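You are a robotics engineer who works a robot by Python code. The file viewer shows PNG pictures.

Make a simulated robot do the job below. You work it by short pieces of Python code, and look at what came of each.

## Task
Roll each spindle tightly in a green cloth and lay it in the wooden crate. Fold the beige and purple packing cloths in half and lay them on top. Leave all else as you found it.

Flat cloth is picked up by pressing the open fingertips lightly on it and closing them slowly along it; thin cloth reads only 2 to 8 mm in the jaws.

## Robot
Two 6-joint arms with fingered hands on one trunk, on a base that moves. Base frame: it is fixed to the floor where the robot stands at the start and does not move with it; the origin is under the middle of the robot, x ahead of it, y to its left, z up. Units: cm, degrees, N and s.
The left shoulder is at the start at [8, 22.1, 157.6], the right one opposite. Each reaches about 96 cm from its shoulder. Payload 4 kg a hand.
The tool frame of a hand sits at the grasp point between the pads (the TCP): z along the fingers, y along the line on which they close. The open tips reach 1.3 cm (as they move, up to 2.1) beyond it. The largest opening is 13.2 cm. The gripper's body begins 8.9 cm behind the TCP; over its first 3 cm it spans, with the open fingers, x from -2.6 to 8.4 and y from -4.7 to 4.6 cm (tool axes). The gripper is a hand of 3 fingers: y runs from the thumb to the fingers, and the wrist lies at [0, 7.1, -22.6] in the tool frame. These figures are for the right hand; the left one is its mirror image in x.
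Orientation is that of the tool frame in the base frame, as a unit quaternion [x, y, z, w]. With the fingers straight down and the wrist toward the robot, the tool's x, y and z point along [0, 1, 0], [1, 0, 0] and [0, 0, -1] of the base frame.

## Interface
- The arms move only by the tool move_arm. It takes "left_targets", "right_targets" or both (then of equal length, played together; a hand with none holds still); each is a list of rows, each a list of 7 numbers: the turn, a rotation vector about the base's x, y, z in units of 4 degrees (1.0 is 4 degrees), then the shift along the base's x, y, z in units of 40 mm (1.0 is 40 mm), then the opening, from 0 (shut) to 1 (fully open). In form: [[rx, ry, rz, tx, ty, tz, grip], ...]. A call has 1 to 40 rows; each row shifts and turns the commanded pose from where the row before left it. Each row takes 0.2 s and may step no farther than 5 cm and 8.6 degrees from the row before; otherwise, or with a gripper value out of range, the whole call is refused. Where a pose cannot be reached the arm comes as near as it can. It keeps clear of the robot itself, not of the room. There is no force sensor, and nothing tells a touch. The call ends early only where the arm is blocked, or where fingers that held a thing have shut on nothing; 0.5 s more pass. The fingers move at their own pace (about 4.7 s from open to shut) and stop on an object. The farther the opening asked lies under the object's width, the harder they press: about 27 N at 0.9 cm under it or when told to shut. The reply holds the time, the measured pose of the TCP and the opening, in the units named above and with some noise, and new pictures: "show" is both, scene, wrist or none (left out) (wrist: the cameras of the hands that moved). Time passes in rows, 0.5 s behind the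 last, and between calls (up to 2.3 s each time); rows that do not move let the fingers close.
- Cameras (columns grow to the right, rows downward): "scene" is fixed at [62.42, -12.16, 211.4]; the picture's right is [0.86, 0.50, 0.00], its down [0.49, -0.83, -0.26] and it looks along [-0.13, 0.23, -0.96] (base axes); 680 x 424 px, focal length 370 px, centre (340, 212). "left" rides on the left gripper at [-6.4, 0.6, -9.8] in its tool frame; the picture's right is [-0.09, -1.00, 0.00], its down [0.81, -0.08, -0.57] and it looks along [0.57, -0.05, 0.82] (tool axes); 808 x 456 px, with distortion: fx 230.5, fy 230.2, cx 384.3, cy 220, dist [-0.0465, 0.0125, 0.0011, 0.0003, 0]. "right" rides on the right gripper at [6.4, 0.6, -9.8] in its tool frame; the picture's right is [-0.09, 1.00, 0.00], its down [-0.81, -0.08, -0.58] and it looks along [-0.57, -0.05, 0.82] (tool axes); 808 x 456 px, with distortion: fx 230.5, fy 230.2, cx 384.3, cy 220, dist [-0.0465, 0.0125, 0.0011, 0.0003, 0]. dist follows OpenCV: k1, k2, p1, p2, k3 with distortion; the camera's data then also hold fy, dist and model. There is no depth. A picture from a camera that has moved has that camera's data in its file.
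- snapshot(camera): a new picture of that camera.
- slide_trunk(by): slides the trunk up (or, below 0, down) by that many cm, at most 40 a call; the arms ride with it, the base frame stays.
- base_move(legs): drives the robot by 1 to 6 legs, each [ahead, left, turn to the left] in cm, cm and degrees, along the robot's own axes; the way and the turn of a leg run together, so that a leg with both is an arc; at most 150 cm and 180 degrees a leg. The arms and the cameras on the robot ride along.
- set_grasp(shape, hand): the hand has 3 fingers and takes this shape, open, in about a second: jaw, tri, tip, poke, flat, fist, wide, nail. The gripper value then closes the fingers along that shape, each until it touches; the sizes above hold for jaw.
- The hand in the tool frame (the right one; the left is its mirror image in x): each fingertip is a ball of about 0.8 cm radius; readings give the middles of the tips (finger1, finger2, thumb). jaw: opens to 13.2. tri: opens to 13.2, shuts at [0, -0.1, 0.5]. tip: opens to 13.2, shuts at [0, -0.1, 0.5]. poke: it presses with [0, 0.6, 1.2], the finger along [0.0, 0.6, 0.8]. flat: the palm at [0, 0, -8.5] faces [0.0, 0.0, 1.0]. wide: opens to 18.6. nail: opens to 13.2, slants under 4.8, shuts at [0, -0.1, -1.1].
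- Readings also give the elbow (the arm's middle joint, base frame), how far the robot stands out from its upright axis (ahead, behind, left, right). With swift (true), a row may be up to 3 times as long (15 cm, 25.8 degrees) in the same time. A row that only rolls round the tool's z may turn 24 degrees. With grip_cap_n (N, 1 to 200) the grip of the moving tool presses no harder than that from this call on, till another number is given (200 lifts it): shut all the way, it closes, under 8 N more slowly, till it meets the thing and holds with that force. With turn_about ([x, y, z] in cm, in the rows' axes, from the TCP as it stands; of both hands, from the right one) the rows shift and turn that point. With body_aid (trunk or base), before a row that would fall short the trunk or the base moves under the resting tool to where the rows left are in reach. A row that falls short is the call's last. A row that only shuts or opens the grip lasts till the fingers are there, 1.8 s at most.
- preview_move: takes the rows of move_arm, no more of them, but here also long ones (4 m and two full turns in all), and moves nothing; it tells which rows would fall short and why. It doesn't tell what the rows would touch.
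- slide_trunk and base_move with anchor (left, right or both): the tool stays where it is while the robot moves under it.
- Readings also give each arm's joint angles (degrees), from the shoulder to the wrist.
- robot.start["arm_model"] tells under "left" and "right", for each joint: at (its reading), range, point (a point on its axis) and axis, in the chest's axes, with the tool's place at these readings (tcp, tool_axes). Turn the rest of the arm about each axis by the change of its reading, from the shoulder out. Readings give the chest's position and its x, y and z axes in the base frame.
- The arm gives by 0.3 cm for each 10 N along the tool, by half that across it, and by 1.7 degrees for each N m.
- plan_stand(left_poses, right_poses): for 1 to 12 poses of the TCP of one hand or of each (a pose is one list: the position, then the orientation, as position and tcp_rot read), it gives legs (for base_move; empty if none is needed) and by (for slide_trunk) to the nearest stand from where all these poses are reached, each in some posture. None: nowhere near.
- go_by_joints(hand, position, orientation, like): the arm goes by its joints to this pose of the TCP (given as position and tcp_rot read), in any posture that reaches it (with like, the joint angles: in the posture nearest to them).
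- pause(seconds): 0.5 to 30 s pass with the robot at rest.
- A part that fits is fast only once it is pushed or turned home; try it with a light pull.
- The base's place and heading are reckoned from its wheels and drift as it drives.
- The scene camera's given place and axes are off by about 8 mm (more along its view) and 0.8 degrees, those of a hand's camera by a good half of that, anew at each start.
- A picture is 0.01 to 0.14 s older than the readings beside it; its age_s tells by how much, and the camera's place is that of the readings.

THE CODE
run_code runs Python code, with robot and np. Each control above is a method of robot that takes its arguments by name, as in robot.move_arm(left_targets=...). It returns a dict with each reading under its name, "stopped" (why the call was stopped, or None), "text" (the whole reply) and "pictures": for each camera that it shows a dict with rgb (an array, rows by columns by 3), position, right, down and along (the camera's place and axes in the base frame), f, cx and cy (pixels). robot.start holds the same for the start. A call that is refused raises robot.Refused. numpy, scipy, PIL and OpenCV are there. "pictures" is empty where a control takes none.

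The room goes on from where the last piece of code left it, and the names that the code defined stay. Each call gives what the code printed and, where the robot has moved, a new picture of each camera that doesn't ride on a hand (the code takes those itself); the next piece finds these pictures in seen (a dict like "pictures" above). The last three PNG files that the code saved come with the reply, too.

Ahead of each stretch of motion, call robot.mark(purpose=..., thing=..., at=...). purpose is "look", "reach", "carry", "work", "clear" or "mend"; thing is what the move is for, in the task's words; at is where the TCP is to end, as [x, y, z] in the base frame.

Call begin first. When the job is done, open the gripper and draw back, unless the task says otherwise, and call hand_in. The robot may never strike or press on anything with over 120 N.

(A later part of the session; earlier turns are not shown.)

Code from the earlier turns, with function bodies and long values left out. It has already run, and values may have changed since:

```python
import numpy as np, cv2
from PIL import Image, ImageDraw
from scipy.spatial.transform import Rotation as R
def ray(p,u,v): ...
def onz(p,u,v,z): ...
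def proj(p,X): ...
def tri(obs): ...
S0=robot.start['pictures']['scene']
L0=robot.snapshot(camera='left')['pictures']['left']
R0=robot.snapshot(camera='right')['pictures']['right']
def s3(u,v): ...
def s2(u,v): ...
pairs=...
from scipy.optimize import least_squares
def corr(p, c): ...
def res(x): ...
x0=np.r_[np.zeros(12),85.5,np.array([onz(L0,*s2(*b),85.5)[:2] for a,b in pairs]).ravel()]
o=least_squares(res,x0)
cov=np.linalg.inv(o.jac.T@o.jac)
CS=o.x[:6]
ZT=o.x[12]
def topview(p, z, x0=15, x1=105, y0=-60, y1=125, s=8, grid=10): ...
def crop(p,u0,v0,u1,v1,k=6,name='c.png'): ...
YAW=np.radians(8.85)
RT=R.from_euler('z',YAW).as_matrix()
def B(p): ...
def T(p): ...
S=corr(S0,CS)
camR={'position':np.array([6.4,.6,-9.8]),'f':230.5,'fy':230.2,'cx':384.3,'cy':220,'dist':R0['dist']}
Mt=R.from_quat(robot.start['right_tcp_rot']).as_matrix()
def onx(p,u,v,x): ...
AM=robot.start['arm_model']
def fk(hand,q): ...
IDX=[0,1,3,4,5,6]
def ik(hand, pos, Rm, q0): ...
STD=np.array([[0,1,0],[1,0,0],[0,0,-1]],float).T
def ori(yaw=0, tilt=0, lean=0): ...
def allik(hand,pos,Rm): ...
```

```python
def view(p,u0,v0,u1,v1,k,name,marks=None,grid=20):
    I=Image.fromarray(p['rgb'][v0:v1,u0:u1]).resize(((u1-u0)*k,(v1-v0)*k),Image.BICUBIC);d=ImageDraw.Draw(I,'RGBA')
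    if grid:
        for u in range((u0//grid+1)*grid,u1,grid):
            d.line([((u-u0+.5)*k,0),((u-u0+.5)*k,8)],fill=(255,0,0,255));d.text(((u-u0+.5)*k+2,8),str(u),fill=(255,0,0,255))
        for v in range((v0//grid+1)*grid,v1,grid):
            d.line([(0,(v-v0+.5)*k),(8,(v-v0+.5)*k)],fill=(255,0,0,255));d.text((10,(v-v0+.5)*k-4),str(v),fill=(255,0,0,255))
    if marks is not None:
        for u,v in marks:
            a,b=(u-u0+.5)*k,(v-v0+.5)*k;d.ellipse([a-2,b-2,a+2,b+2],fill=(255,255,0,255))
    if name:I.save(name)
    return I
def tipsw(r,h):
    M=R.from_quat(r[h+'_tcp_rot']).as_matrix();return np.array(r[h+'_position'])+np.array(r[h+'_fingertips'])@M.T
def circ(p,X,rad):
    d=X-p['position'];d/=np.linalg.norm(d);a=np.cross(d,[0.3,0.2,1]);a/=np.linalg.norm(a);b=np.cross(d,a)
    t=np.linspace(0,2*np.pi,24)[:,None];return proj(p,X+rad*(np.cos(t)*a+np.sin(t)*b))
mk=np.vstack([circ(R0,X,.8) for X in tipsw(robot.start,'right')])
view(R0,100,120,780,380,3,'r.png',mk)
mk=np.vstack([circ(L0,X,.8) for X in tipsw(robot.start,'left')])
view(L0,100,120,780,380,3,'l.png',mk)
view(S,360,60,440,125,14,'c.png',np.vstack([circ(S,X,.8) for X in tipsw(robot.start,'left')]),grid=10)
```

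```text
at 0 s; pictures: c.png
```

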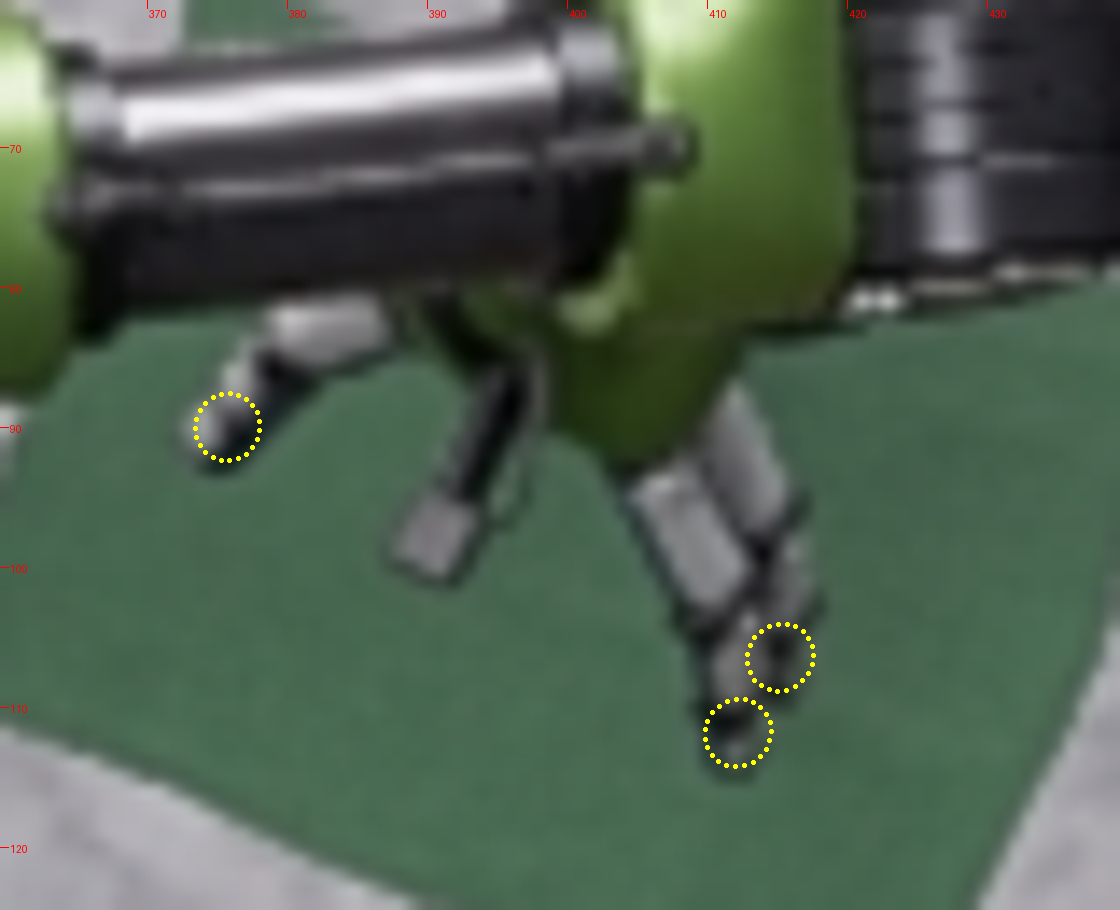

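View /workdir/runs/start0/r.png

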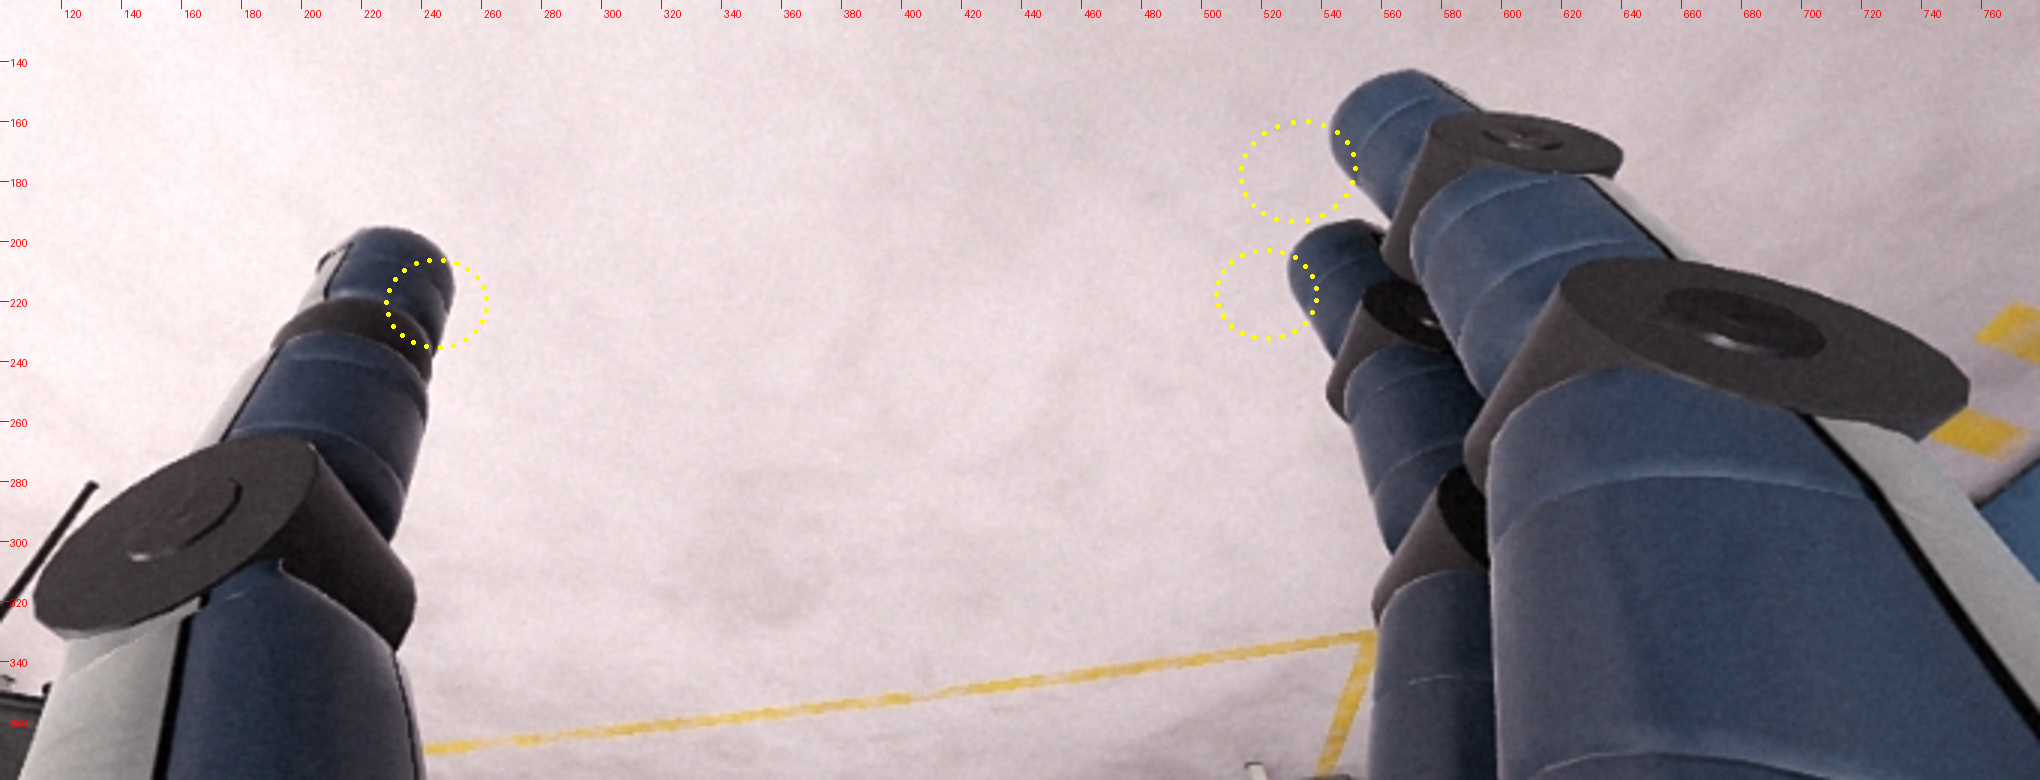

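View /workdir/runs/start0/l.png

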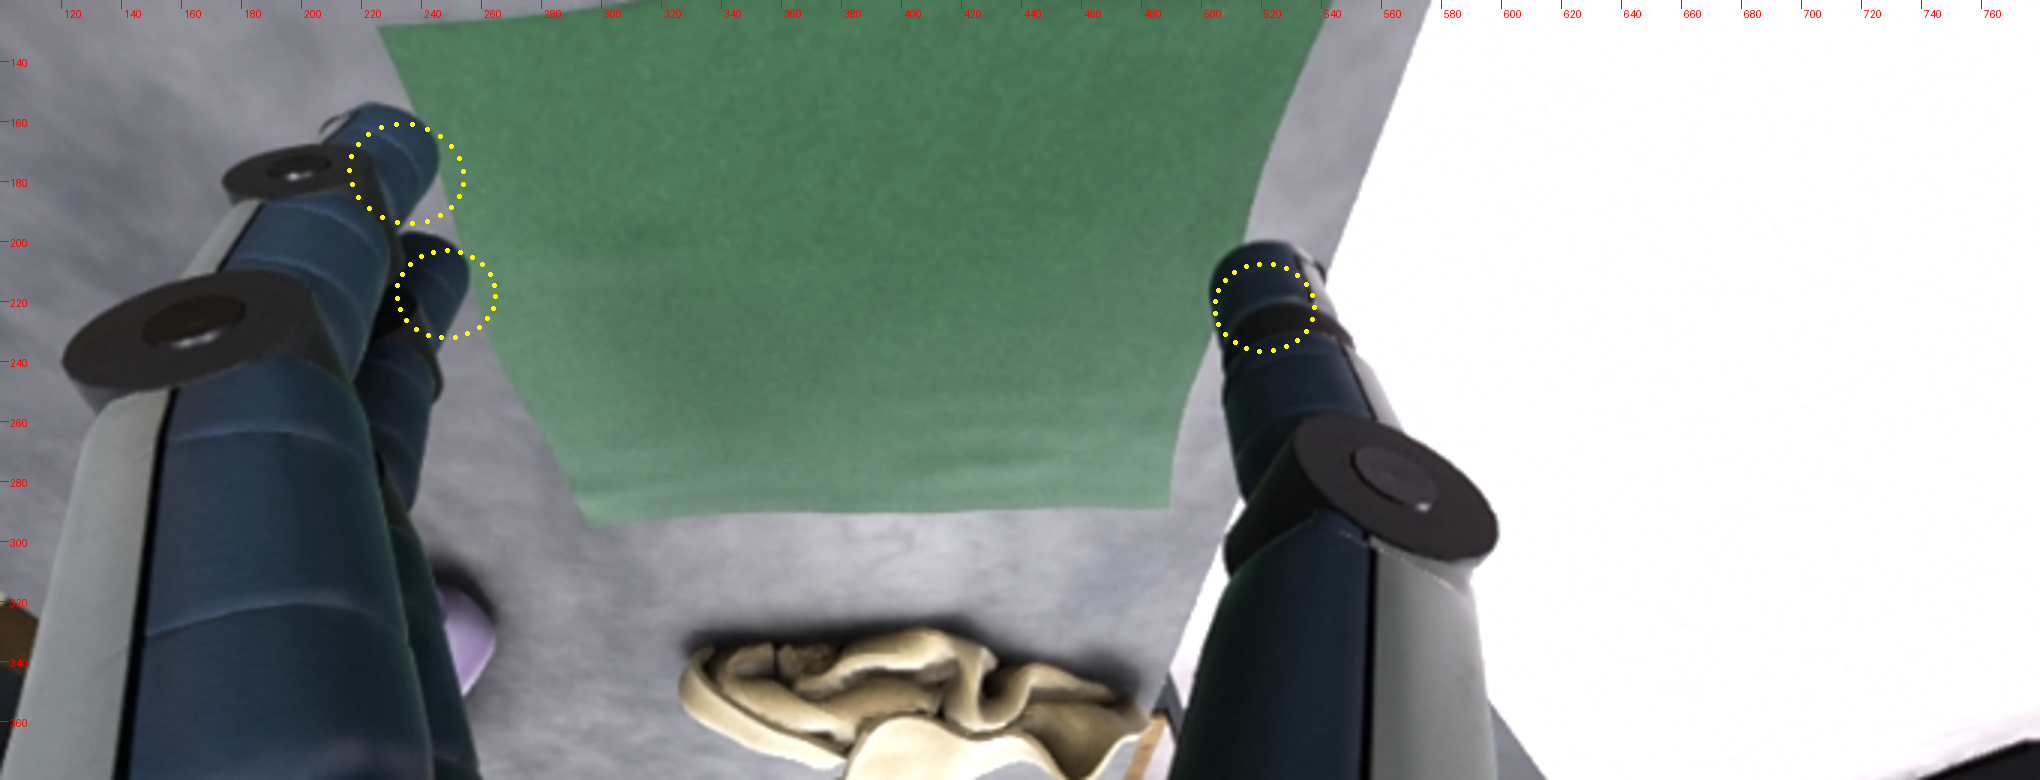

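```python
st=robot.start
def tool2w(r,h,p): return np.array(r[h+'_position'])+R.from_quat(r[h+'_tcp_rot']).as_matrix()@np.array(p)
tipsR=[(565,161.5),(547.5,208.5),(231.5,211.5)];tipsL=[(226.2,170.5),(239.4,211),(519,214.2)]
discR=[(161,291.5),(680.5,227.5),(607,165.5)];discL=[(564,280.5),(164,226.5),(199.5,176)]
tipsS=[(411.8,112.3),(415,106.8),(375,90.5)]
nomtips=np.array([[1.2,7.42,.5],[-1.2,7.42,.5],[0,-7.48,.43]])
mir=np.array([-1,1,1])
def res(x):
    cs=x[:6];cl=x[6:12];cr=x[12:18];z=x[18];off=x[19:21];D=x[21:30].reshape(3,3);pts=x[30:].reshape(-1,2)
    S=corr(S0,cs);L=corr(L0,cl);Rr=corr(R0,cr);r=[]
    for (a,b),xy in zip(pairs,pts):
        X=[*xy,z]
        r+=list((proj(S,X)[0]-s3(*a))/0.5)+list((proj(L,X)[0]-s2(*b))/0.8)
    for i in range(3):
        t=nomtips[i]+[off[0],0,off[1]]
        r+=list((proj(Rr,tool2w(st,'right',t))[0]-tipsR[i])/1.5)+list((proj(L,tool2w(st,'left',t*mir))[0]-tipsL[i])/1.5)
        r+=list((proj(S,tool2w(st,'left',nomtips[i]*mir))[0]-tipsS[i])/.7)
        r+=list((proj(Rr,tool2w(st,'right',D[i]))[0]-discR[i])/1.5)+list((proj(L,tool2w(st,'left',D[i]*mir))[0]-discL[i])/1.5)
    r+=list(cs[:3]/0.5)+list(cs[3:]/np.array([.5,.5,1.0]))
    for c in(cl,cr): r+=list(c[:3]/0.35)+list(c[3:]/np.array([.3,.3,.6]))
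    r+=list(off/.12)+[(D[0,0]-1.1)/.15,(D[1,0]-D[0,0]-1.2)/.05,(D[2,0]-D[1,0]+.1)/.1]
    return np.array(r)
x0=np.r_[np.zeros(18),85.5,0,0,[1.1,-6,-5,2.3,6,-5,2.2,7,-1.5],np.array([onz(L0,*s2(*b),85.5)[:2] for a,b in pairs]).ravel()]
o=least_squares(res,x0);np.set_printoptions(suppress=True,linewidth=160)
print(o.cost);x=o.x
for n,s in[('cs',slice(0,6)),('cl',slice(6,12)),('cr',slice(12,18)),('z off',slice(18,21)),('D',slice(21,30))]:
    print(n,x[s].round(2),np.sqrt(np.diag(np.linalg.inv(o.jac.T@o.jac)))[s].round(2))
CAL={'scene':x[:6].copy(),'left':x[6:12].copy(),'right':x[12:18].copy()};ZT=x[18]
```

```text
13.228669470197826
cs [-0.14  0.26  0.56  0.35  0.04 -0.22] [0.2  0.2  0.26 0.45 0.45 0.9 ]
cl [-0.23  0.    0.01  0.27  0.24  0.26] [0.24 0.26 0.2  0.08 0.11 0.13]
cr [-0.09  0.01 -0.17 -0.32  0.26  1.64] [0.31 0.31 0.21 0.09 0.1  0.12]
z off [85.23  0.09  0.02] [0.25 0.09 0.11]
D [ 1.16 -5.75 -5.    2.37  5.48 -5.24  2.25  6.61 -2.18] [0.13 0.21 0.17 0.13 0.24 0.19 0.16 0.32 0.35]
at 0 s; pictures: none, as the robot has not moved
```

```python
from scipy.interpolate import PchipInterpolator
LAST=dict(robot.start)
def pose_of(s): return B(s[:3]),RT@ori(s[3],s[4],s[5])
# state: u,v,z,yaw,tilt,lean,opening(cm)
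ST={h:np.r_[T(robot.start[h+'_position']),-np.degrees(YAW),0,0,13.2] for h in('left','right')}
def keys2states(s0,keys):
    ts=[0];S_=[np.array(s0,float)]
    for n,k in keys:
        s=S_[-1].copy()
        if isinstance(k,dict):
            for a,b in k.items(): s['u v z yaw tilt lean g'.split().index(a)]=b
        else: s=np.array(k,float)
        ts.append(ts[-1]+n);S_.append(s)
    S_=np.array(S_);ts=np.array(ts,float)
    # flat ends for easing
    f=PchipInterpolator(np.r_[-1,ts,ts[-1]+1],np.vstack([S_[0],S_,S_[-1]]))
    return f(np.arange(0,int(ts[-1])+1))
def states2rows(SS):
    rows=[]
    for a,b in zip(SS[:-1],SS[1:]):
        pa,Ra=pose_of(a);pb,Rb=pose_of(b)
        rv=np.degrees(R.from_matrix(Rb@Ra.T).as_rotvec())
        rows.append([*(rv/4),*((pb-pa)/4),float(np.clip(b[6]/13.2,0,1))])
    return [[float(x) for x in r] for r in rows]
def chest(r=None):
    r=r or LAST;return np.array(r['chest position'],float),np.array(r['chest axes'],float).T
def simik(h,SS,dz=0,q=None,ch=None,every=1,show=True):
    c,A=ch or chest();c=c+[0,0,dz];q=np.array(LAST[h+'_joint angles'] if q is None else q,float);Q=[];E=[]
    for s in SS[::every]:
        p,M=pose_of(s);q,e=ik(h,A.T@(p-c),A.T@M,q);Q.append(q[IDX]);E.append(e)
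    Q=np.array(Q)
    if show: print(h,'ik err max %.2f at %d'%(max(E),int(np.argmax(E))*every),'min',Q.min(0).round(),'max',Q.max(0).round(),'step',np.abs(np.diff(Q,axis=0)).max(0).round(),'end',Q[-1].round())
    return q
def plan(left=None,right=None):
    P={}
    for h,k in(('left',left),('right',right)):
        if k is not None: P[h]=k if isinstance(k,np.ndarray) else keys2states(ST[h],k)
    n=max(len(v) for v in P.values())
    for h in P: P[h]=np.vstack([P[h]]+[P[h][-1:]]*(n-len(P[h])))
    return P
def check(P,prev=True):
    ok=True
    for h,SS in P.items():
        rows=np.array(states2rows(SS));a=np.linalg.norm(rows[:,:3],axis=1).max()*4;b=np.linalg.norm(rows[:,3:6],axis=1).max()*4
        print(h,len(rows),'rows, max turn %.1f, max shift %.1f'%(a,b));ok&=a<8.55 and b<4.97
        simik(h,SS)
    if prev:
        try:
            r=robot.preview_move(**{h+'_targets':states2rows(SS)[:40] for h,SS in P.items()});print(r['text'][:900])
        except robot.Refused as e: print('refused',e)
    return ok
def report(r=None):
    r=r or LAST
    if r.get('stopped'): print('STOPPED:',r['stopped'])
    for h in('left','right'):
        p,M=pose_of(ST[h]);d=T(np.array(r[h+'_position'])-p);a=T(np.degrees(R.from_matrix(R.from_quat(r[h+'_tcp_rot']).as_matrix()@M.T).as_rotvec()))
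        print(h,'cmd',ST[h].round(2),'off',d.round(2),a.round(1),'w',r[h+'_width'],'tips',r[h+'_fingertips'],'q',[r[h+'_joint angles'][i] for i in IDX])
    print('t',r['clock'],'chest',r['chest position'],'base',r['robot x, y, heading'])
def run(P,quiet=False,**kw):
    global LAST
    n=len(next(iter(P.values())))-1
    for i in range(0,n,40):
        r=robot.move_arm(**{h+'_targets':states2rows(SS[i:i+41]) for h,SS in P.items()},**kw)
        LAST=r
        for h,SS in P.items(): ST[h]=SS[min(i+40,n)].copy()
        if r['stopped']:
            print(r['text']);break
    if not quiet: report()
    return r
def mark(purpose,thing,s): robot.mark(purpose=purpose,thing=thing,at=[float(x) for x in B(s[:3])])
SHOTS=[]
def snap(c):
    r=robot.snapshot(camera=c);p=r['pictures'][c];q=corr(p,CAL[c]);q['raw']=p;q['name']=c;SHOTS.append(q);q['id']=len(SHOTS)-1;return q
def onT(p,u,v,z): return T(onz(p,u,v,z))
def projT(p,X): return proj(p,np.atleast_2d(np.array(X,float))@RT.T)
def triT(obs):
    X,e=tri(obs);return T(X).round(2),e
def topT(p,z,u0=30,u1=110,v0=-50,v1=115,s=10,grid=10,name='top.png'):
    W=int((v1-v0)*s);H=int((u1-u0)*s)
    V,U=np.meshgrid(v1-(np.arange(W)+.5)/s,u1-(np.arange(H)+.5)/s)
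    uv=projT(p,np.stack([U.ravel(),V.ravel(),np.full(U.size,z)],1)).astype(np.float32)
    I=Image.fromarray(cv2.remap(p['rgb'],uv[:,0].reshape(H,W),uv[:,1].reshape(H,W),cv2.INTER_CUBIC));d=ImageDraw.Draw(I,'RGBA')
    if grid:
        for x in np.arange(np.ceil(u0/grid)*grid,u1,grid):
            d.line([(0,(u1-x)*s),(W,(u1-x)*s)],fill=(255,255,0,60));d.text((2,(u1-x)*s),'%g'%x,fill=(255,0,0,255))
        for y in np.arange(np.ceil(v0/grid)*grid,v1,grid):
            d.line([((v1-y)*s,0),((v1-y)*s,H)],fill=(255,255,0,60));d.text(((v1-y)*s+2,2),'%g'%y,fill=(255,0,0,255))
    if name:I.save(name)
    return I
print(ST)
DZ=13
P=plan(right=[(14,dict(u=58,v=-45,z=110,yaw=-4,tilt=25,g=5)),(14,dict(u=62.5,v=-32,z=99+DZ,yaw=0,tilt=22,g=4.2))],
       left=[(14,dict(u=47,v=40,z=105,yaw=-94,tilt=10,g=5.5)),(14,dict(u=42,v=22,z=102+DZ,yaw=-180,tilt=0,g=2.5))])
check(P)
```

```text
{'left': array([52.83342018, 51.76799892, 98.08      , -8.85      ,  0.        ,  0.        , 13.2       ]), 'right': array([ 45.01352693, -60.00969416,  97.97      ,  -8.85      ,   0.        ,   0.        ,  13.2       ])}
left 28 rows, max turn 8.2, max shift 2.0
left ik err max 2.62 at 28 min [   5.  -17.   51.  -37. -114. -172.] max [ 41.  33. 142.  -6. -74. -45.] step [3. 4. 6. 4. 4. 7.] end [   5.  -17.  142.   -8.  -84. -172.]
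right 28 rows, max turn 2.7, max shift 2.3
right ik err max 4.08 at 28 min [   0.   25.   30.  -20. -115.  -32.] max [  30.   44.   84.   -3. -109.  -11.] step [1. 3. 6. 2. 2. 1.] end [   0.   26.   83.   -3. -115.  -11.]
left hand would fall short: row 24, 25, 26, 27 (row 24: joint 6 at its end (1 is at the shoulder); short by 0.6 cm and 3.0 degrees; no clear posture reaches the last pose from here; it does with the base 0.0 cm ahead and 10.0 to the left; it does with the tool turned by [-9.0, -12.0, 0.0] degrees about the base axes; with body_aid the robot looks for a place from which the rows are in reach)
right hand would fall short: row 4, 5, 6, 7, 8, 9, 10, 11, 12, 13, 14, 15, 16, 17, 18, 19, 20, 21, 22, 23, 24, 26 (row 4: joint 5 at its end (1 is at the shoulder); short by 0.4 cm and 0.0 degrees; no clear posture reaches the last pose from here; it does with the tool turned by [23.0, -18.0, 8.0] degrees about the base axes; with body_aid the robot looks for a place from which the rows are in reach)
left fingertips at the last pose, as now bent (base frame): [[30.5, 28.2, 114.6], [30.9, 25.8, 114.6]
at 0 s; pictures: scene
```

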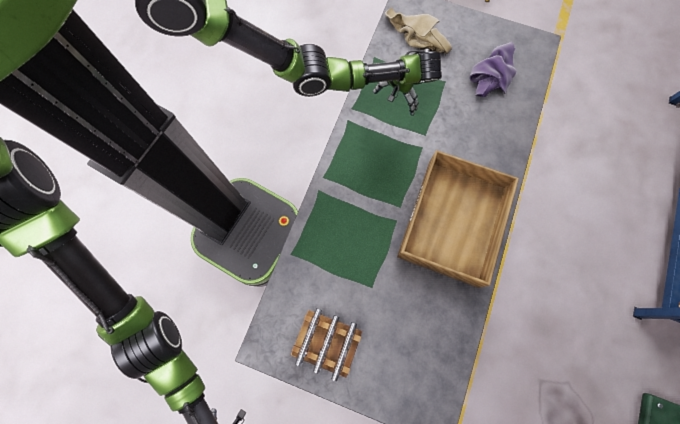

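```python
P=plan(right=[(10,dict(u=54,v=-47,z=100,yaw=-4,tilt=20,g=7)),(12,dict(u=61,v=-32,z=98,yaw=0,tilt=33,g=4.2))],
       left=[(11,dict(u=48,v=41,z=100,yaw=-82,tilt=3,g=7)),(11,dict(u=43,v=29,z=101,yaw=-155,tilt=0,g=2.5))])
check(P)
for h in P:
    q=simik(h,P[h],show=False)
    for dz in(-6,-12): q=simik(h,np.vstack([P[h][-1:]]*2),dz=dz,q=q)
    if h=='right':
        s=keys2states(P[h][-1],[(10,dict(u=66,z=89,tilt=18))]);q=simik(h,s,dz=-12,q=q)
        s=keys2states(s[-1],[(6,dict(u=63,z=95,tilt=27,yaw=8)),(22,dict(u=48,v=-3,z=96,tilt=5,yaw=155)),(8,dict(u=45.5,v=2.4,z=87,tilt=0,yaw=180))]);q=simik(h,s,dz=-12,q=q)
```

```text
left 22 rows, max turn 8.9, max shift 1.6
left ik err max 0.00 at 15 min [  21.  -19.   51.  -39. -114. -166.] max [ 41.  33. 120.  -9. -62. -45.] step [1. 4. 6. 4. 4. 7.] end [  21.  -19.  120.   -9.  -62. -166.]
right 22 rows, max turn 2.8, max shift 2.1
right ik err max 0.00 at 20 min [   1.   20.   30.  -20. -114.  -31.] max [ 30.  44.  72.  -1. -98. -10.] step [2. 3. 5. 2. 2. 2.] end [  1.  20.  71.  -1. -98. -10.]
every row is in reach
left fingertips at the last pose, as now bent (base frame): [[31.1, 32.1, 100.6], [32.4, 30.1, 100.6], [44.1, 39.4, 100.7]]
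right fingertips at the last pose, as now bent (base frame): [[71.2, -20.0, 101.7], [71.6, -22.4, 101.7], [59.0, -23.1, 93.7]]
left ik err max 0.00 at 0 min [  21.  -17.  128.   -9.  -72. -167.] max [  21.  -17.  128.   -9.  -72. -167.] step [0. 0. 0. 0. 0. 0.] end [  21.  -17.  128.   -9.  -72. -167.]
left ik err max 0.00 at 0 min [  21.  -13.  136.   -8.  -84. -169.] max [  21.  -13.  136.   -8.  -84. -169.] step [0. 0. 0. 0. 0. 0.] end [  21.  -13.  136.   -8.  -84. -169.]
right ik err max 0.00 at 0 min [   1.   20.   81.   -1. -108.  -10.] max [   1.   20.   81.   -1. -108.  -10.] step [0. 0. 0. 0. 0. 0.] end [   1.   20.   81.   -1. -108.  -10.]
right ik err max 0.76 at 1 min [   1.   21.   90.   -1. -115.  -11.] max [   1.   21.   90.   -1. -115.  -11.] step [0. 0. 0. 0. 0. 0.] end [   1.   21.   90.   -1. -115.  -11.]
right ik err max 0.76 at 0 min [  -1.   21.   39.   -3. -115.  -11.] max [   1.   43.   90.   -1. -104.   -8.] step [0. 3. 8. 0. 2. 0.] end [  -1.   43.   39.   -3. -104.   -8.]
right ik err max 0.27 at 10 min [ -46.    6.   39.  -45. -115. -139.] max [ -0.  43. 104.  -3. -66.  -8.] step [3. 4. 8. 4. 3. 6.] end [ -46.    6.   91.  -25.  -66. -139.]
at 0 s; pictures: scene
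```

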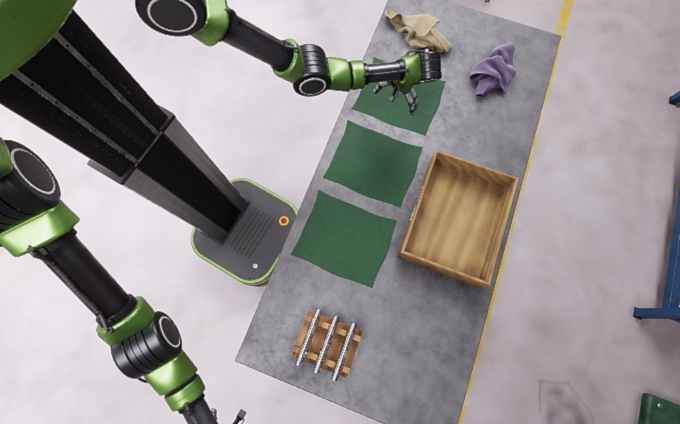

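```python
P=plan(right=[(11,dict(u=54,v=-47,z=100,yaw=-4,tilt=20,g=7)),(13,dict(u=62,v=-32,z=97,yaw=0,tilt=35,g=4.0))],
       left=[(12,dict(u=48,v=41,z=100,yaw=-82,tilt=3,g=7)),(12,dict(u=43,v=29,z=101,yaw=-155,tilt=0,g=2.5))])
assert check(P,prev=False)
mark('reach','spindle',P['right'][-1])
r=run(P)
LAST=robot.slide_trunk(by=-12,anchor='both');print(LAST['stopped']);report()
R1=snap('right');L1=snap('left');S1=snap('scene')
view(R1,0,0,808,456,2,'r.png',grid=50);view(L1,0,0,808,456,2,'l.png',grid=50)
```

```text
left 24 rows, max turn 8.1, max shift 1.4
left ik err max 0.00 at 17 min [  21.  -19.   51.  -39. -114. -166.] max [ 41.  33. 120.  -9. -62. -45.] step [1. 3. 5. 4. 4. 7.] end [  21.  -19.  120.   -9.  -62. -166.]
right 24 rows, max turn 2.5, max shift 1.9
right ik err max 0.00 at 21 min [   1.   21.   30.  -20. -114.  -31.] max [ 30.  44.  71.  -1. -94. -10.] step [2. 2. 5. 2. 2. 2.] end [  1.  21.  68.  -1. -94. -10.]
left cmd [  43.    29.   101.  -155.     0.     0.     2.5] off [-0.09 -0.04  0.11] [0.  0.3 0.2] w 2.46 tips [[-1.11, 2.03, 0.46], [1.22, 1.98, 0.54], [-0.02, -2.12, 0.34]] q [20.9, -19.1, 120.1, -9.5, -62.3, -165.5]
right cmd [ 62. -32.  97.   0.  35.   0.   4.] off [-0.14 -0.02  0.17] [ 0.   0.1 -0.1] w 3.98 tips [[1.24, 2.88, 0.56], [-1.17, 2.76, 0.6], [0.02, -2.87, 0.37]] q [1.3, 20.4, 69.4, -0.9, -94.7, -10.2]
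t 6.2 chest [0.3, 0.02, 157.59] base [0.04, -0.04, -0.0]
None
left cmd [  43.    29.   101.  -155.     0.     0.     2.5] off [-0.1   0.01  0.12] [0.  0.3 0.2] w 2.46 tips [[-1.11, 2.03, 0.46], [1.22, 1.98, 0.54], [-0.02, -2.12, 0.34]] q [21.1, -13.6, 136.6, -8.4, -83.9, -169.2]
right cmd [ 62. -32.  97.   0.  35.   0.   4.] off [-0.17  0.07  0.19] [ 0.   0.1 -0.1] w 3.98 tips [[1.24, 2.88, 0.56], [-1.17, 2.76, 0.6], [0.02, -2.87, 0.37]] q [1.2, 21.4, 87.9, -1.0, -114.2, -10.4]
t 8.8 chest [0.29, 0.02, 145.64] base [0.04, -0.04, -0.0]
at 9 s; pictures: scene, r.png, l.png
```

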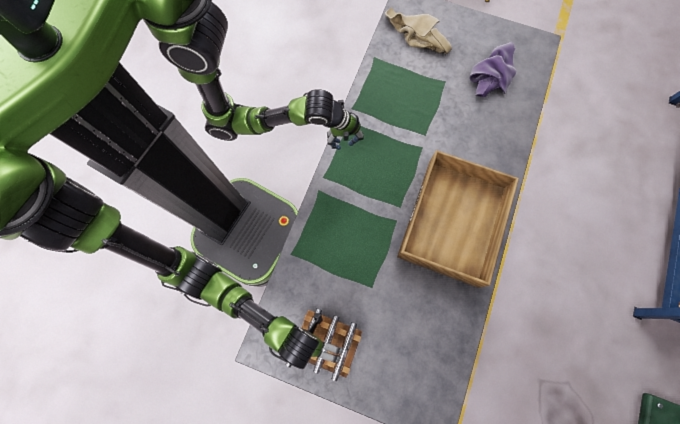

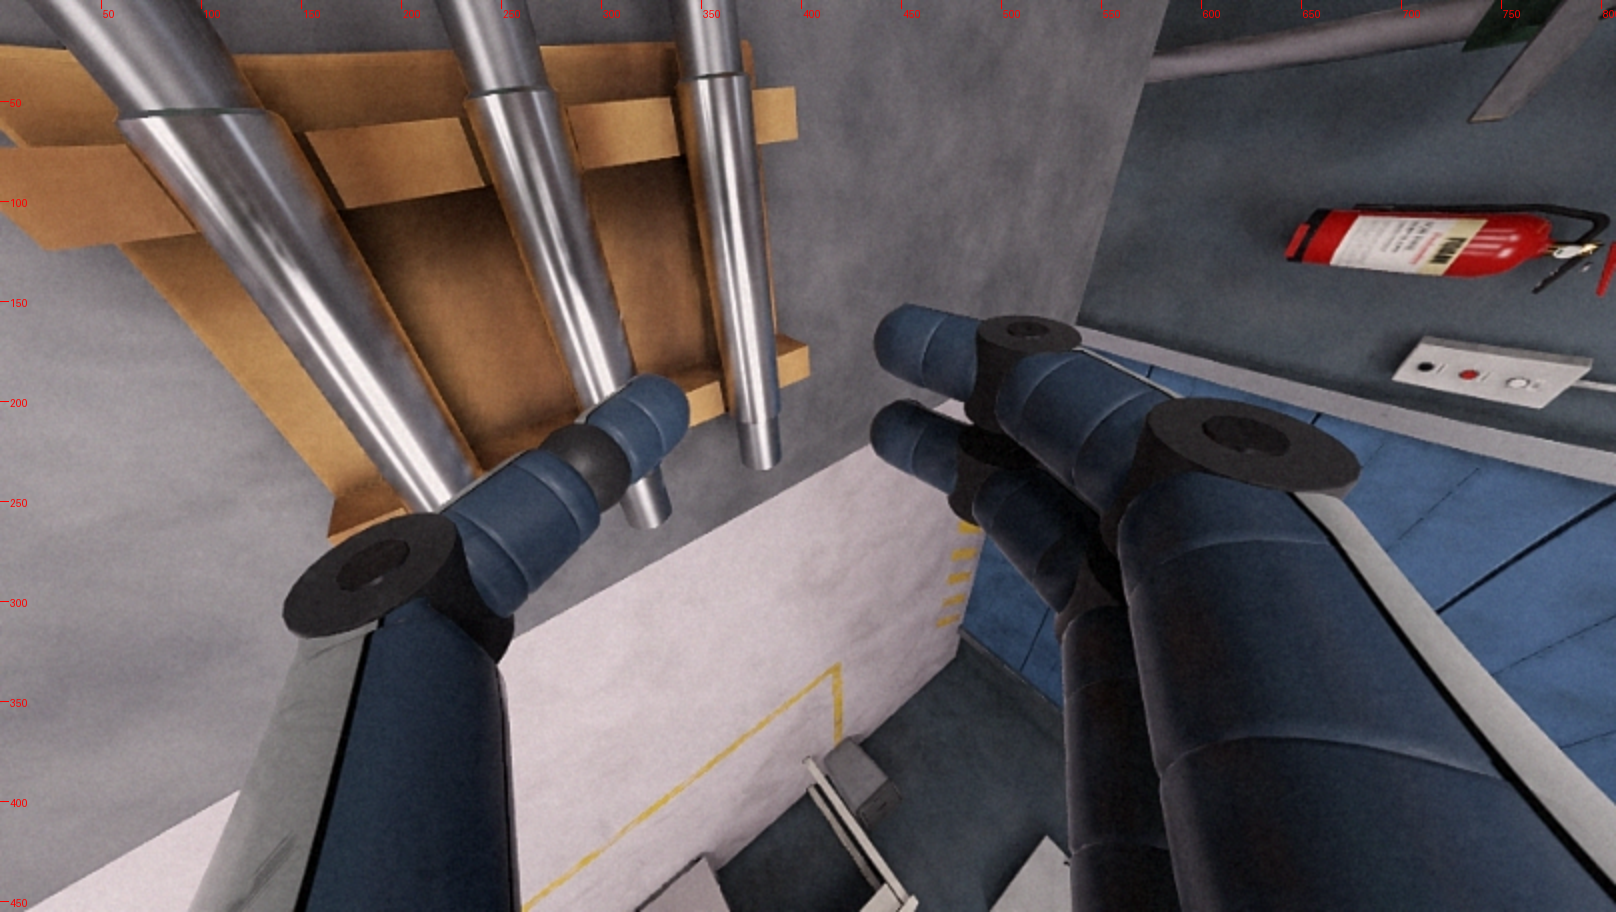

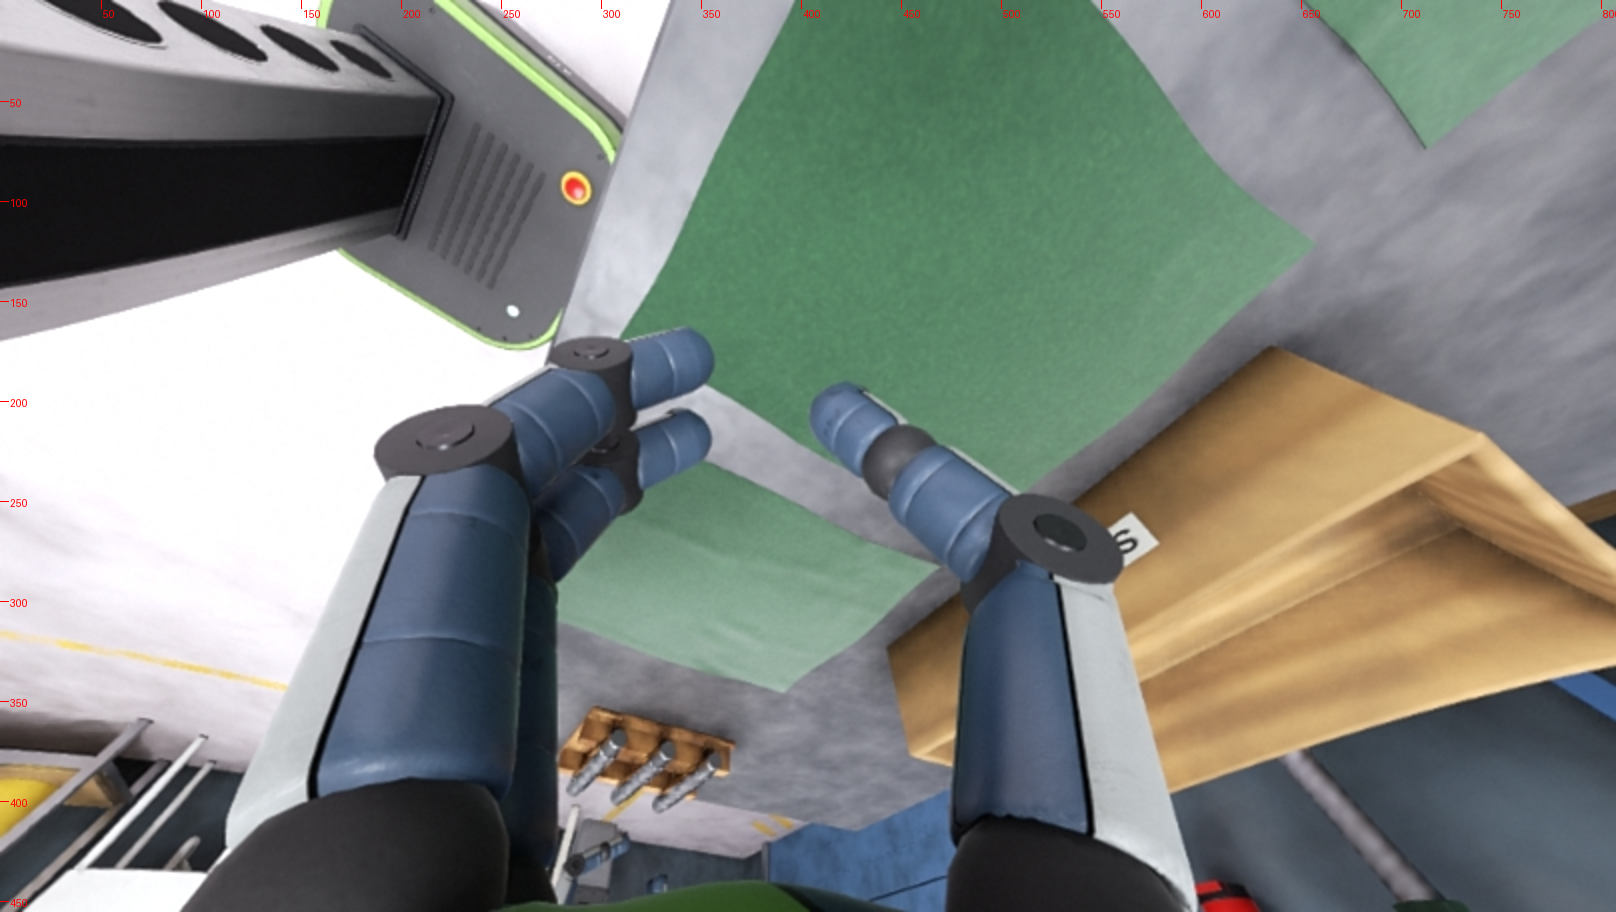

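```python
a=view(L1,270,330,390,420,8,None,grid=10);b=view(R1,320,0,420,250,4,None,grid=10)
I=Image.new('RGB',(a.width+b.width,max(a.height,b.height)));I.paste(a,(0,0));I.paste(b,(a.width,0));I.save('c.png')
view(S0,285,300,370,390,11,'c1.png',grid=5)
```

```text
at 9 s; pictures: c.png, c1.png
```

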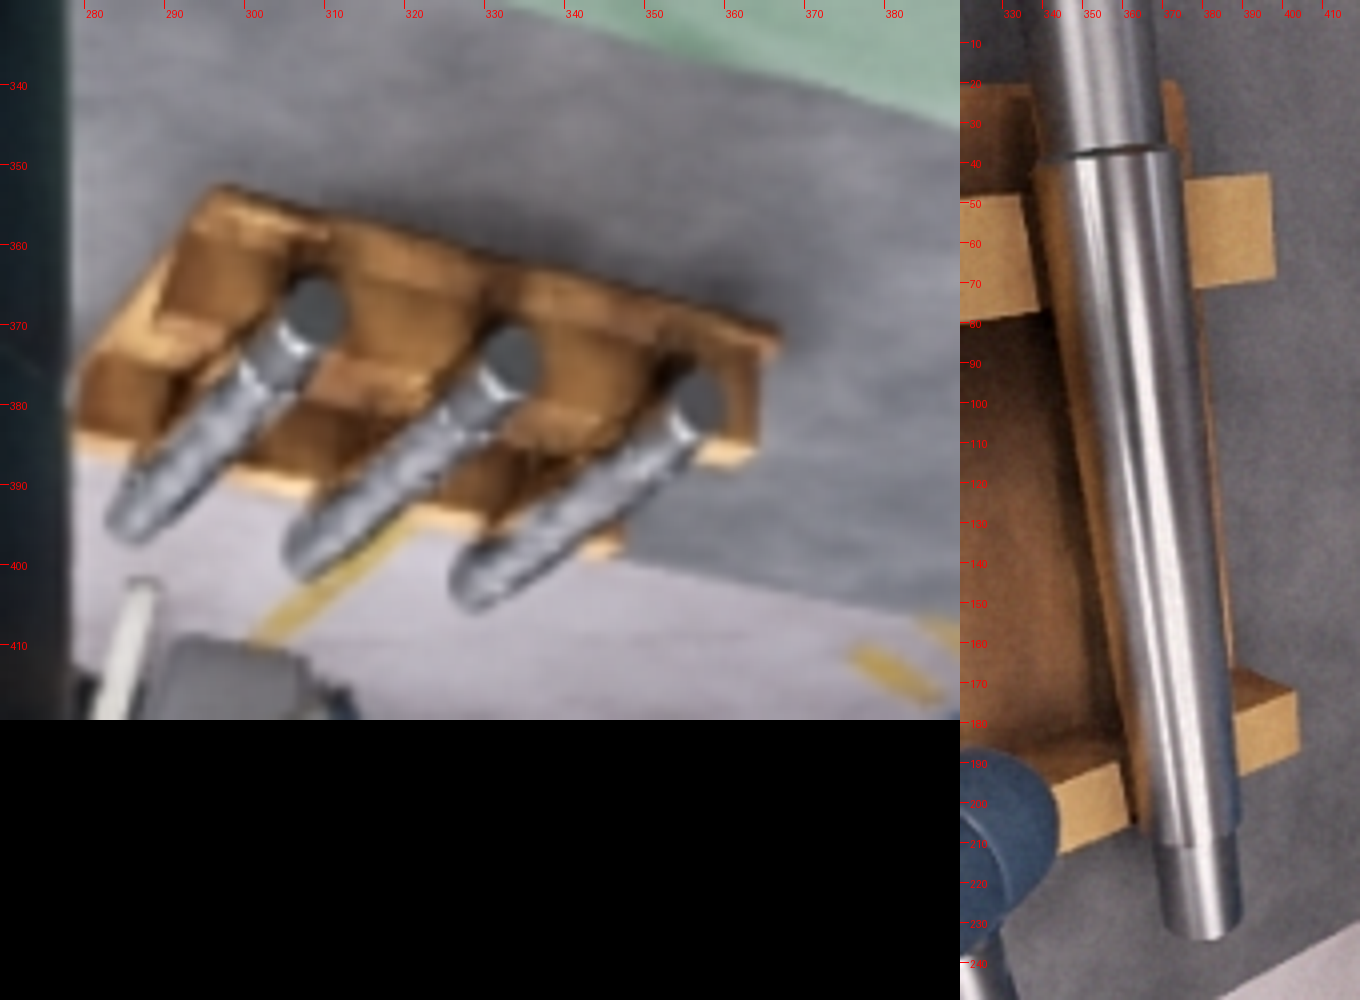

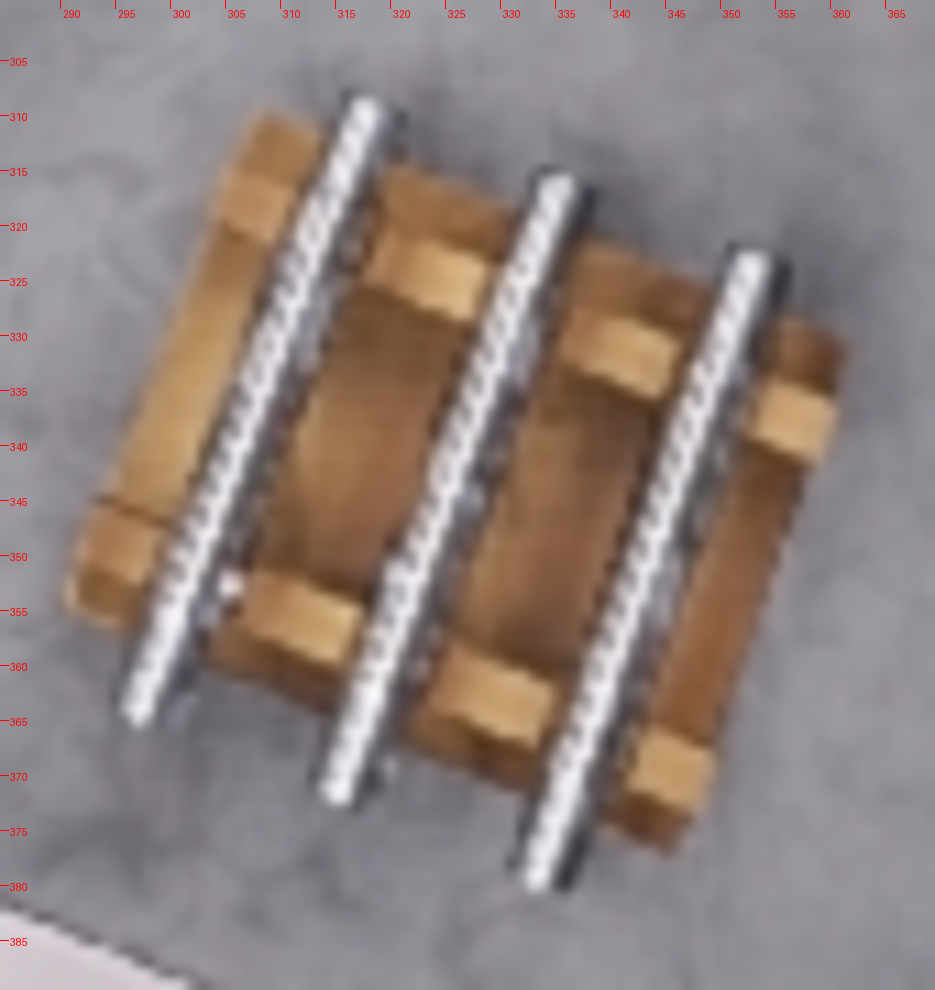

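```python
for p,n in((S0,'scene'),(L0,'left'),(R0,'right')): p['name']=n;p['raw']=p
OBS=[]  # (picture, point name, u, v, sigma)
def ob(p,name,uv,s=None): OBS.append((p,name,uv[0],uv[1],s or (.5 if p['name']=='scene' else .9)))
for nm,(a,b) in zip(['t_c3nr','t_c3fr','t_c3fl','t_c3nl','t_c2nl','t_c2fl'],pairs):
    ob(S0,nm,s3(*a));ob(L0,nm,s2(*b))
ob(L1,'t_c3fr',s2(1427,149));ob(L1,'t_c2fl',s2(1314,240))
ob(L1,'t_c1fl',s2(938,568));ob(S0,'t_c1fl',s3(1190,661));ob(L1,'t_c1fr',s2(785,692));ob(S0,'t_c1fr',s3(1117,863))
ob(L1,'t_crnr',s2(888,646));ob(S0,'t_crnr',s3(1194,772),.8);ob(L1,'t_crnl',s2(1272,346));ob(L0,'t_crnl',s2(224,11),1.5)
ob(L1,'crtl',s2(1482,433));ob(S0,'crtl',s3(1310,453));ob(L1,'crtr',s2(912,757));ob(S0,'crtr',s3(1203,753),.8)
for nm,l,s in[('s1L',(308.7,368),(318.5,308.3)),('s2L',(333.2,374.3),(335.8,315.4)),('s3L',(357.3,380.2),(353.5,322.3))]:
    ob(L1,nm,l,.7);ob(S0,nm,s)
for nm,l,s in[('s1R',(286,393),(297.4,365.5)),('s2R',(308,397.7),(315.7,372.9)),('s3R',(329,401.5),(334.1,380.4))]:
    ob(L1,nm,l,1);ob(S0,nm,s)
ob(R1,'s3R',(379.7,226),2);ob(R1,'s2R',s2(647,508),3)
for nm,rr,s,l in[('k1',(397,42.5),(360.6,335.7),(364,385.5)),('k2',(398.5,68.5),(358.8,341.7),None),('k3',(403.5,172),(349.6,367.5),(348,397.5)),('k4',(404.5,187),(347.7,373.3),None)]:
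    ob(R1,nm,rr);ob(S0,nm,s)
    if l: ob(L1,nm,l,1.2)
TIPOBS=[(R0,st,'right',i,tipsR[i]) for i in range(3)]+[(L0,st,'left',i,tipsL[i]) for i in range(3)]
r1=dict(LAST)
def BA(show=True):
    global CAL,ZT,PT
    names=sorted({o[1] for o in OBS});x0=[];ix={}
    for n in names:
        X,_=tri([(corr(o[0]['raw'],CAL[o[0]['name']]),o[2],o[3]) for o in OBS if o[1]==n]);ix[n]=21+len(x0);x0+=list(X[:2] if n.startswith('t_') else X)
    def res(x):
        C={'scene':x[:6],'left':x[6:12],'right':x[12:18]};z=x[18];off=x[19:21];r=[];cache={}
        def cam(p):
            if id(p) not in cache: cache[id(p)]=corr(p['raw'],C[p['name']])
            return cache[id(p)]
        for p,n,u,v,s in OBS:
            i=ix[n];X=[x[i],x[i+1],z] if n.startswith('t_') else x[i:i+3]
            r+=list((proj(cam(p),X)[0]-[u,v])/s)
        for p,rr,h,i,uv in TIPOBS:
            m=mir if h=='left' else 1
            r+=list((proj(cam(p),tool2w(rr,h,np.array(rr[h+'_fingertips'][i])+np.array([off[0],0,off[1]])*m))[0]-uv)/2)
        for i in range(3): r+=list((proj(cam(S0),tool2w(st,'left',nomtips[i]*mir))[0]-tipsS[i])/.7)
        r+=list(C['scene'][:3]/0.5)+list(C['scene'][3:]/np.array([.5,.5,1.0]))
        for c in(C['left'],C['right']): r+=list(c[:3]/0.35)+list(c[3:]/np.array([.3,.3,.8]))
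        r+=list(off/.15)
        return np.array(r)
    o=least_squares(res,np.r_[CAL['scene'],CAL['left'],CAL['right'],ZT,0,0,x0],loss='soft_l1',f_scale=2);x=o.x
    sd=np.sqrt(np.diag(np.linalg.inv(o.jac.T@o.jac)))
    CAL={'scene':x[:6].copy(),'left':x[6:12].copy(),'right':x[12:18].copy()};ZT=x[18]
    PT={n:T([x[i],x[i+1],ZT] if n.startswith('t_') else x[i:i+3]) for n,i in ix.items()}
    if show:
        print('cost',o.cost,len(o.fun))
        for n,s in[('cs',slice(0,6)),('cl',slice(6,12)),('cr',slice(12,18)),('z off',slice(18,21))]: print(n,x[s].round(2),sd[s].round(2))
        for n in names: print(n,PT[n].round(2),end='; ')
        print();print([(o_[1],o_[0]['name'],o.fun[2*i:2*i+2].round(1).tolist()) for i,o_ in enumerate(OBS) if np.abs(o.fun[2*i:2*i+2]).max()>2])
BA()
def recal(p):
    q=corr(p['raw'],CAL[p['name']]);q['raw']=p['raw'];return q
R1c=recal(R1)
for X in [(66,-32,89)]:
    pass
z=PT['s3R'][2]
print('far spindle silhouette',[onT(R1c,u,v,z).round(2) for u,v in[(338.5,42),(374,38),(364,207),(389.5,205),(337,5),(368,5)]])
o1,d1=ray(R1c,350,120);o2,d2=ray(R1c,381.5,118);print('diam',np.linalg.norm(d1-d2)*np.linalg.norm(onz(R1c,366,119,z)-o1))
```

```text
cost 22.77703145576038 138
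cs [-0.26  0.22  0.22  0.73 -0.22  0.31] [0.18 0.23 0.14 0.52 0.43 0.34]
cl [0.12 0.2  0.06 0.2  0.23 0.27] [0.14 0.16 0.11 0.09 0.11 0.13]
cr [-0.17 -0.04 -0.22 -0.32  0.27  1.57] [0.35 0.33 0.27 0.11 0.12 0.15]
z off [85.2   0.13  0.01] [0.2  0.09 0.13]
crtl [72.22 40.68 94.72]; crtr [71.94  3.34 95.22]; k1 [ 69.47 -25.61  88.24]; k2 [ 69.51 -27.24  88.24]; k3 [ 69.5  -35.54  88.26]; k4 [ 69.56 -37.2   88.24]; s1L [ 53.92 -22.51  88.42]; s1R [ 54.17 -40.74  88.35]; s2L [ 59.88 -22.55  88.48]; s2R [ 60.23 -40.64  88.31]; s3L [ 65.95 -22.46  88.57]; s3R [ 66.32 -40.59  88.21]; t_c1fl [68.01 14.94 85.2 ]; t_c1fr [67.94 -9.78 85.2 ]; t_c2fl [67.85 44.97 85.2 ]; t_c2nl [37.85 45.54 85.2 ]; t_c3fl [67.79 74.51 85.2 ]; t_c3fr [67.54 49.71 85.2 ]; t_c3nl [37.95 74.94 85.2 ]; t_c3nr [37.65 50.32 85.2 ]; t_crnl [72.02 40.64 85.2 ]; t_crnr [72.38  3.03 85.2 ]; 
[]
far spindle silhouette [array([ 64.97, -25.39,  88.21]), array([ 67.61, -25.3 ,  88.21]), array([ 64.88, -37.51,  88.21]), array([ 67.64, -38.47,  88.21]), array([ 65.25, -23.63,  88.21]), array([ 67.38, -23.61,  88.21])]
diam 2.371797515794201
at 9 s; pictures: none, as the robot has not moved
```

```python
def toolcam(p,r,h):
    M=R.from_quat(r[h+'_tcp_rot']).as_matrix();q=dict(p)
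    q['position']=M.T@(p['position']-np.array(r[h+'_position']))
    for k in('right','down','along'): q[k]=M.T@p[k]
    return q
cR=toolcam(R1c,r1,'right');cL=toolcam(recal(L1),r1,'left');cR0=toolcam(recal(R0),st,'right')
print('open: thumb j2',onx(cR0,161,291.5,1.16).round(2),'f j2',onx(cR0,680.5,227.5,2.37).round(2),'f j3',onx(cR0,607,165.5,2.25).round(2))
print('4.0: thumb j2',onx(cR,*s2(373,565),1.16).round(2),'j3',onx(cR,*s2(585,465),0).round(2),'f j2',onx(cR,*s2(1246,434),2.37).round(2),'j3',onx(cR,*s2(1027,329),2.25).round(2))
print('2.5: thumb j2',onx(cL,*s2(1060,532),-1.16).round(2),'j3',onx(cL,*s2(899,461),0).round(2),'f j2',onx(cL,*s2(444,433),-2.37).round(2),'j3',onx(cL,*s2(590,350),-2.25).round(2))
print('disc radii',[np.linalg.norm(onx(cR,*s2(*a),x)-onx(cR,*s2(*b),x))/2 for a,b,x in[((1148,425),(1360,465),2.37),((976,328),(1081,340),2.25),((285,605),(460,535),1.16)]])
q=ik('right',chest()[1].T@(B([66.2,-31.6,88.7])-chest()[0]),chest()[1].T@RT@ori(0,8),LAST['right_joint angles']);print(q)
for t in(4,6,8,10,12,15):
    print(t,ik('right',chest()[1].T@(B([66.2,-31.6,88.7])-chest()[0]),chest()[1].T@RT@ori(0,t),LAST['right_joint angles']))
```

```text
open: thumb j2 [ 1.16 -5.77 -5.05] f j2 [ 2.37  5.54 -5.27] f j3 [ 2.25  6.65 -2.19]
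4.0: thumb j2 [ 1.16 -5.29 -4.8 ] j3 [ 0.   -3.96 -1.42] f j2 [ 2.37  4.78 -4.83] j3 [ 2.25  4.04 -1.62]
2.5: thumb j2 [-1.16 -4.66 -4.66] j3 [ 0.   -3.12 -1.53] f j2 [-2.37  4.17 -4.85] j3 [-2.25  3.26 -1.87]
disc radii [np.float64(0.7964211419733158), np.float64(0.7472118142235797), np.float64(0.9806236708620156)]
(array([ -1.40740714,  56.86877794,   0.        ,  12.12768392,  -3.96961879, -97.24204868,  -6.8957532 ]), 1.3629013895338902)
4 (array([ -1.57501868,  57.03373342,   0.        ,  12.12741399,  -4.33657895, -98.89448188,  -6.74505611]), 2.3036805163320744)
6 (array([ -1.49259843,  56.95367688,   0.        ,  12.12722377,  -4.15485882, -98.07397234,  -6.81493707]), 1.832740247722071)
8 (array([ -1.40740714,  56.86877794,   0.        ,  12.12768392,  -3.96961879, -97.24204868,  -6.8957532 ]), 1.3629013895338902)
10 (array([ -1.31912398,  56.77930258,   0.        ,  12.12779565,  -3.78015235, -96.39736561,  -6.98828348]), 0.8942423196023136)
12 (array([ -1.22738215,  56.68477464,   0.        ,  12.12804578,  -3.58567169, -95.5392721 ,  -7.09350221]), 0.4268478475751589)
15 (array([ -1.08165319,  50.42429514,   0.        ,  24.72472031,  -3.32434485, -99.99494284,  -7.61785128]), 3.262231862965596e-14)
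at 9 s; pictures: none, as the robot has not moved
```

```python
def zt(t): return np.array([np.sin(np.radians(t)),0,-np.cos(np.radians(t))])
c=np.array([66.25,-31.6,88.35]);off=np.array([-.15,.05,.17])
g=c-0.42*zt(16)-off;a=g-3.2*zt(16)
P=plan(right=[(7,dict(u=a[0],v=a[1],z=a[2],tilt=20,g=3.35)),(6,dict(u=g[0],v=g[1],z=g[2],tilt=16,yaw=.8))])
assert check(P)
mark('reach','spindle',P['right'][-1])
r=run(P)
R2=snap('right');view(R2,100,0,700,456,2,'r.png',grid=50,marks=projT(R2,[[66.25,v,88.35] for v in np.arange(-40,-22,1)]))
```

```text
right 13 rows, max turn 2.9, max shift 1.2
right ik err max 0.00 at 5 min [  -1.   22.   28.   -4. -114.  -10.] max [   1.   49.   86.   -1. -100.   -8.] step [0. 3. 7. 0. 2. 0.] end [  -1.   49.   28.   -4. -100.   -8.]
every row is in reach
right fingertips at the last pose, as now bent (base frame): [[72.8, -19.4, 88.9], [73.2, -21.8, 88.9], [67.5, -21.5, 87.5]]
left cmd [  43.    29.   101.  -155.     0.     0.     2.5] off [-0.08  0.04  0.06] [0.  0.3 0.2] w 2.46 tips [[-1.11, 2.03, 0.46], [1.22, 1.98, 0.54], [-0.02, -2.12, 0.34]] q [21.1, -13.6, 136.6, -8.4, -83.9, -169.2]
right cmd [ 66.28 -31.65  88.58   0.8   16.     0.     3.35] off [-0.06  0.04  0.31] [-0.   0.1 -0.2] w 3.39 tips [[1.17, 2.53, 0.52], [-1.19, 2.53, 0.53], [-0.04, -2.41, 0.46]] q [-1.1, 46.0, 34.2, -3.8, -103.8, -8.4]
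t 12.0 chest [0.35, 0.06, 145.64] base [0.04, -0.04, -0.0]
at 12 s; pictures: scene, r.png
```

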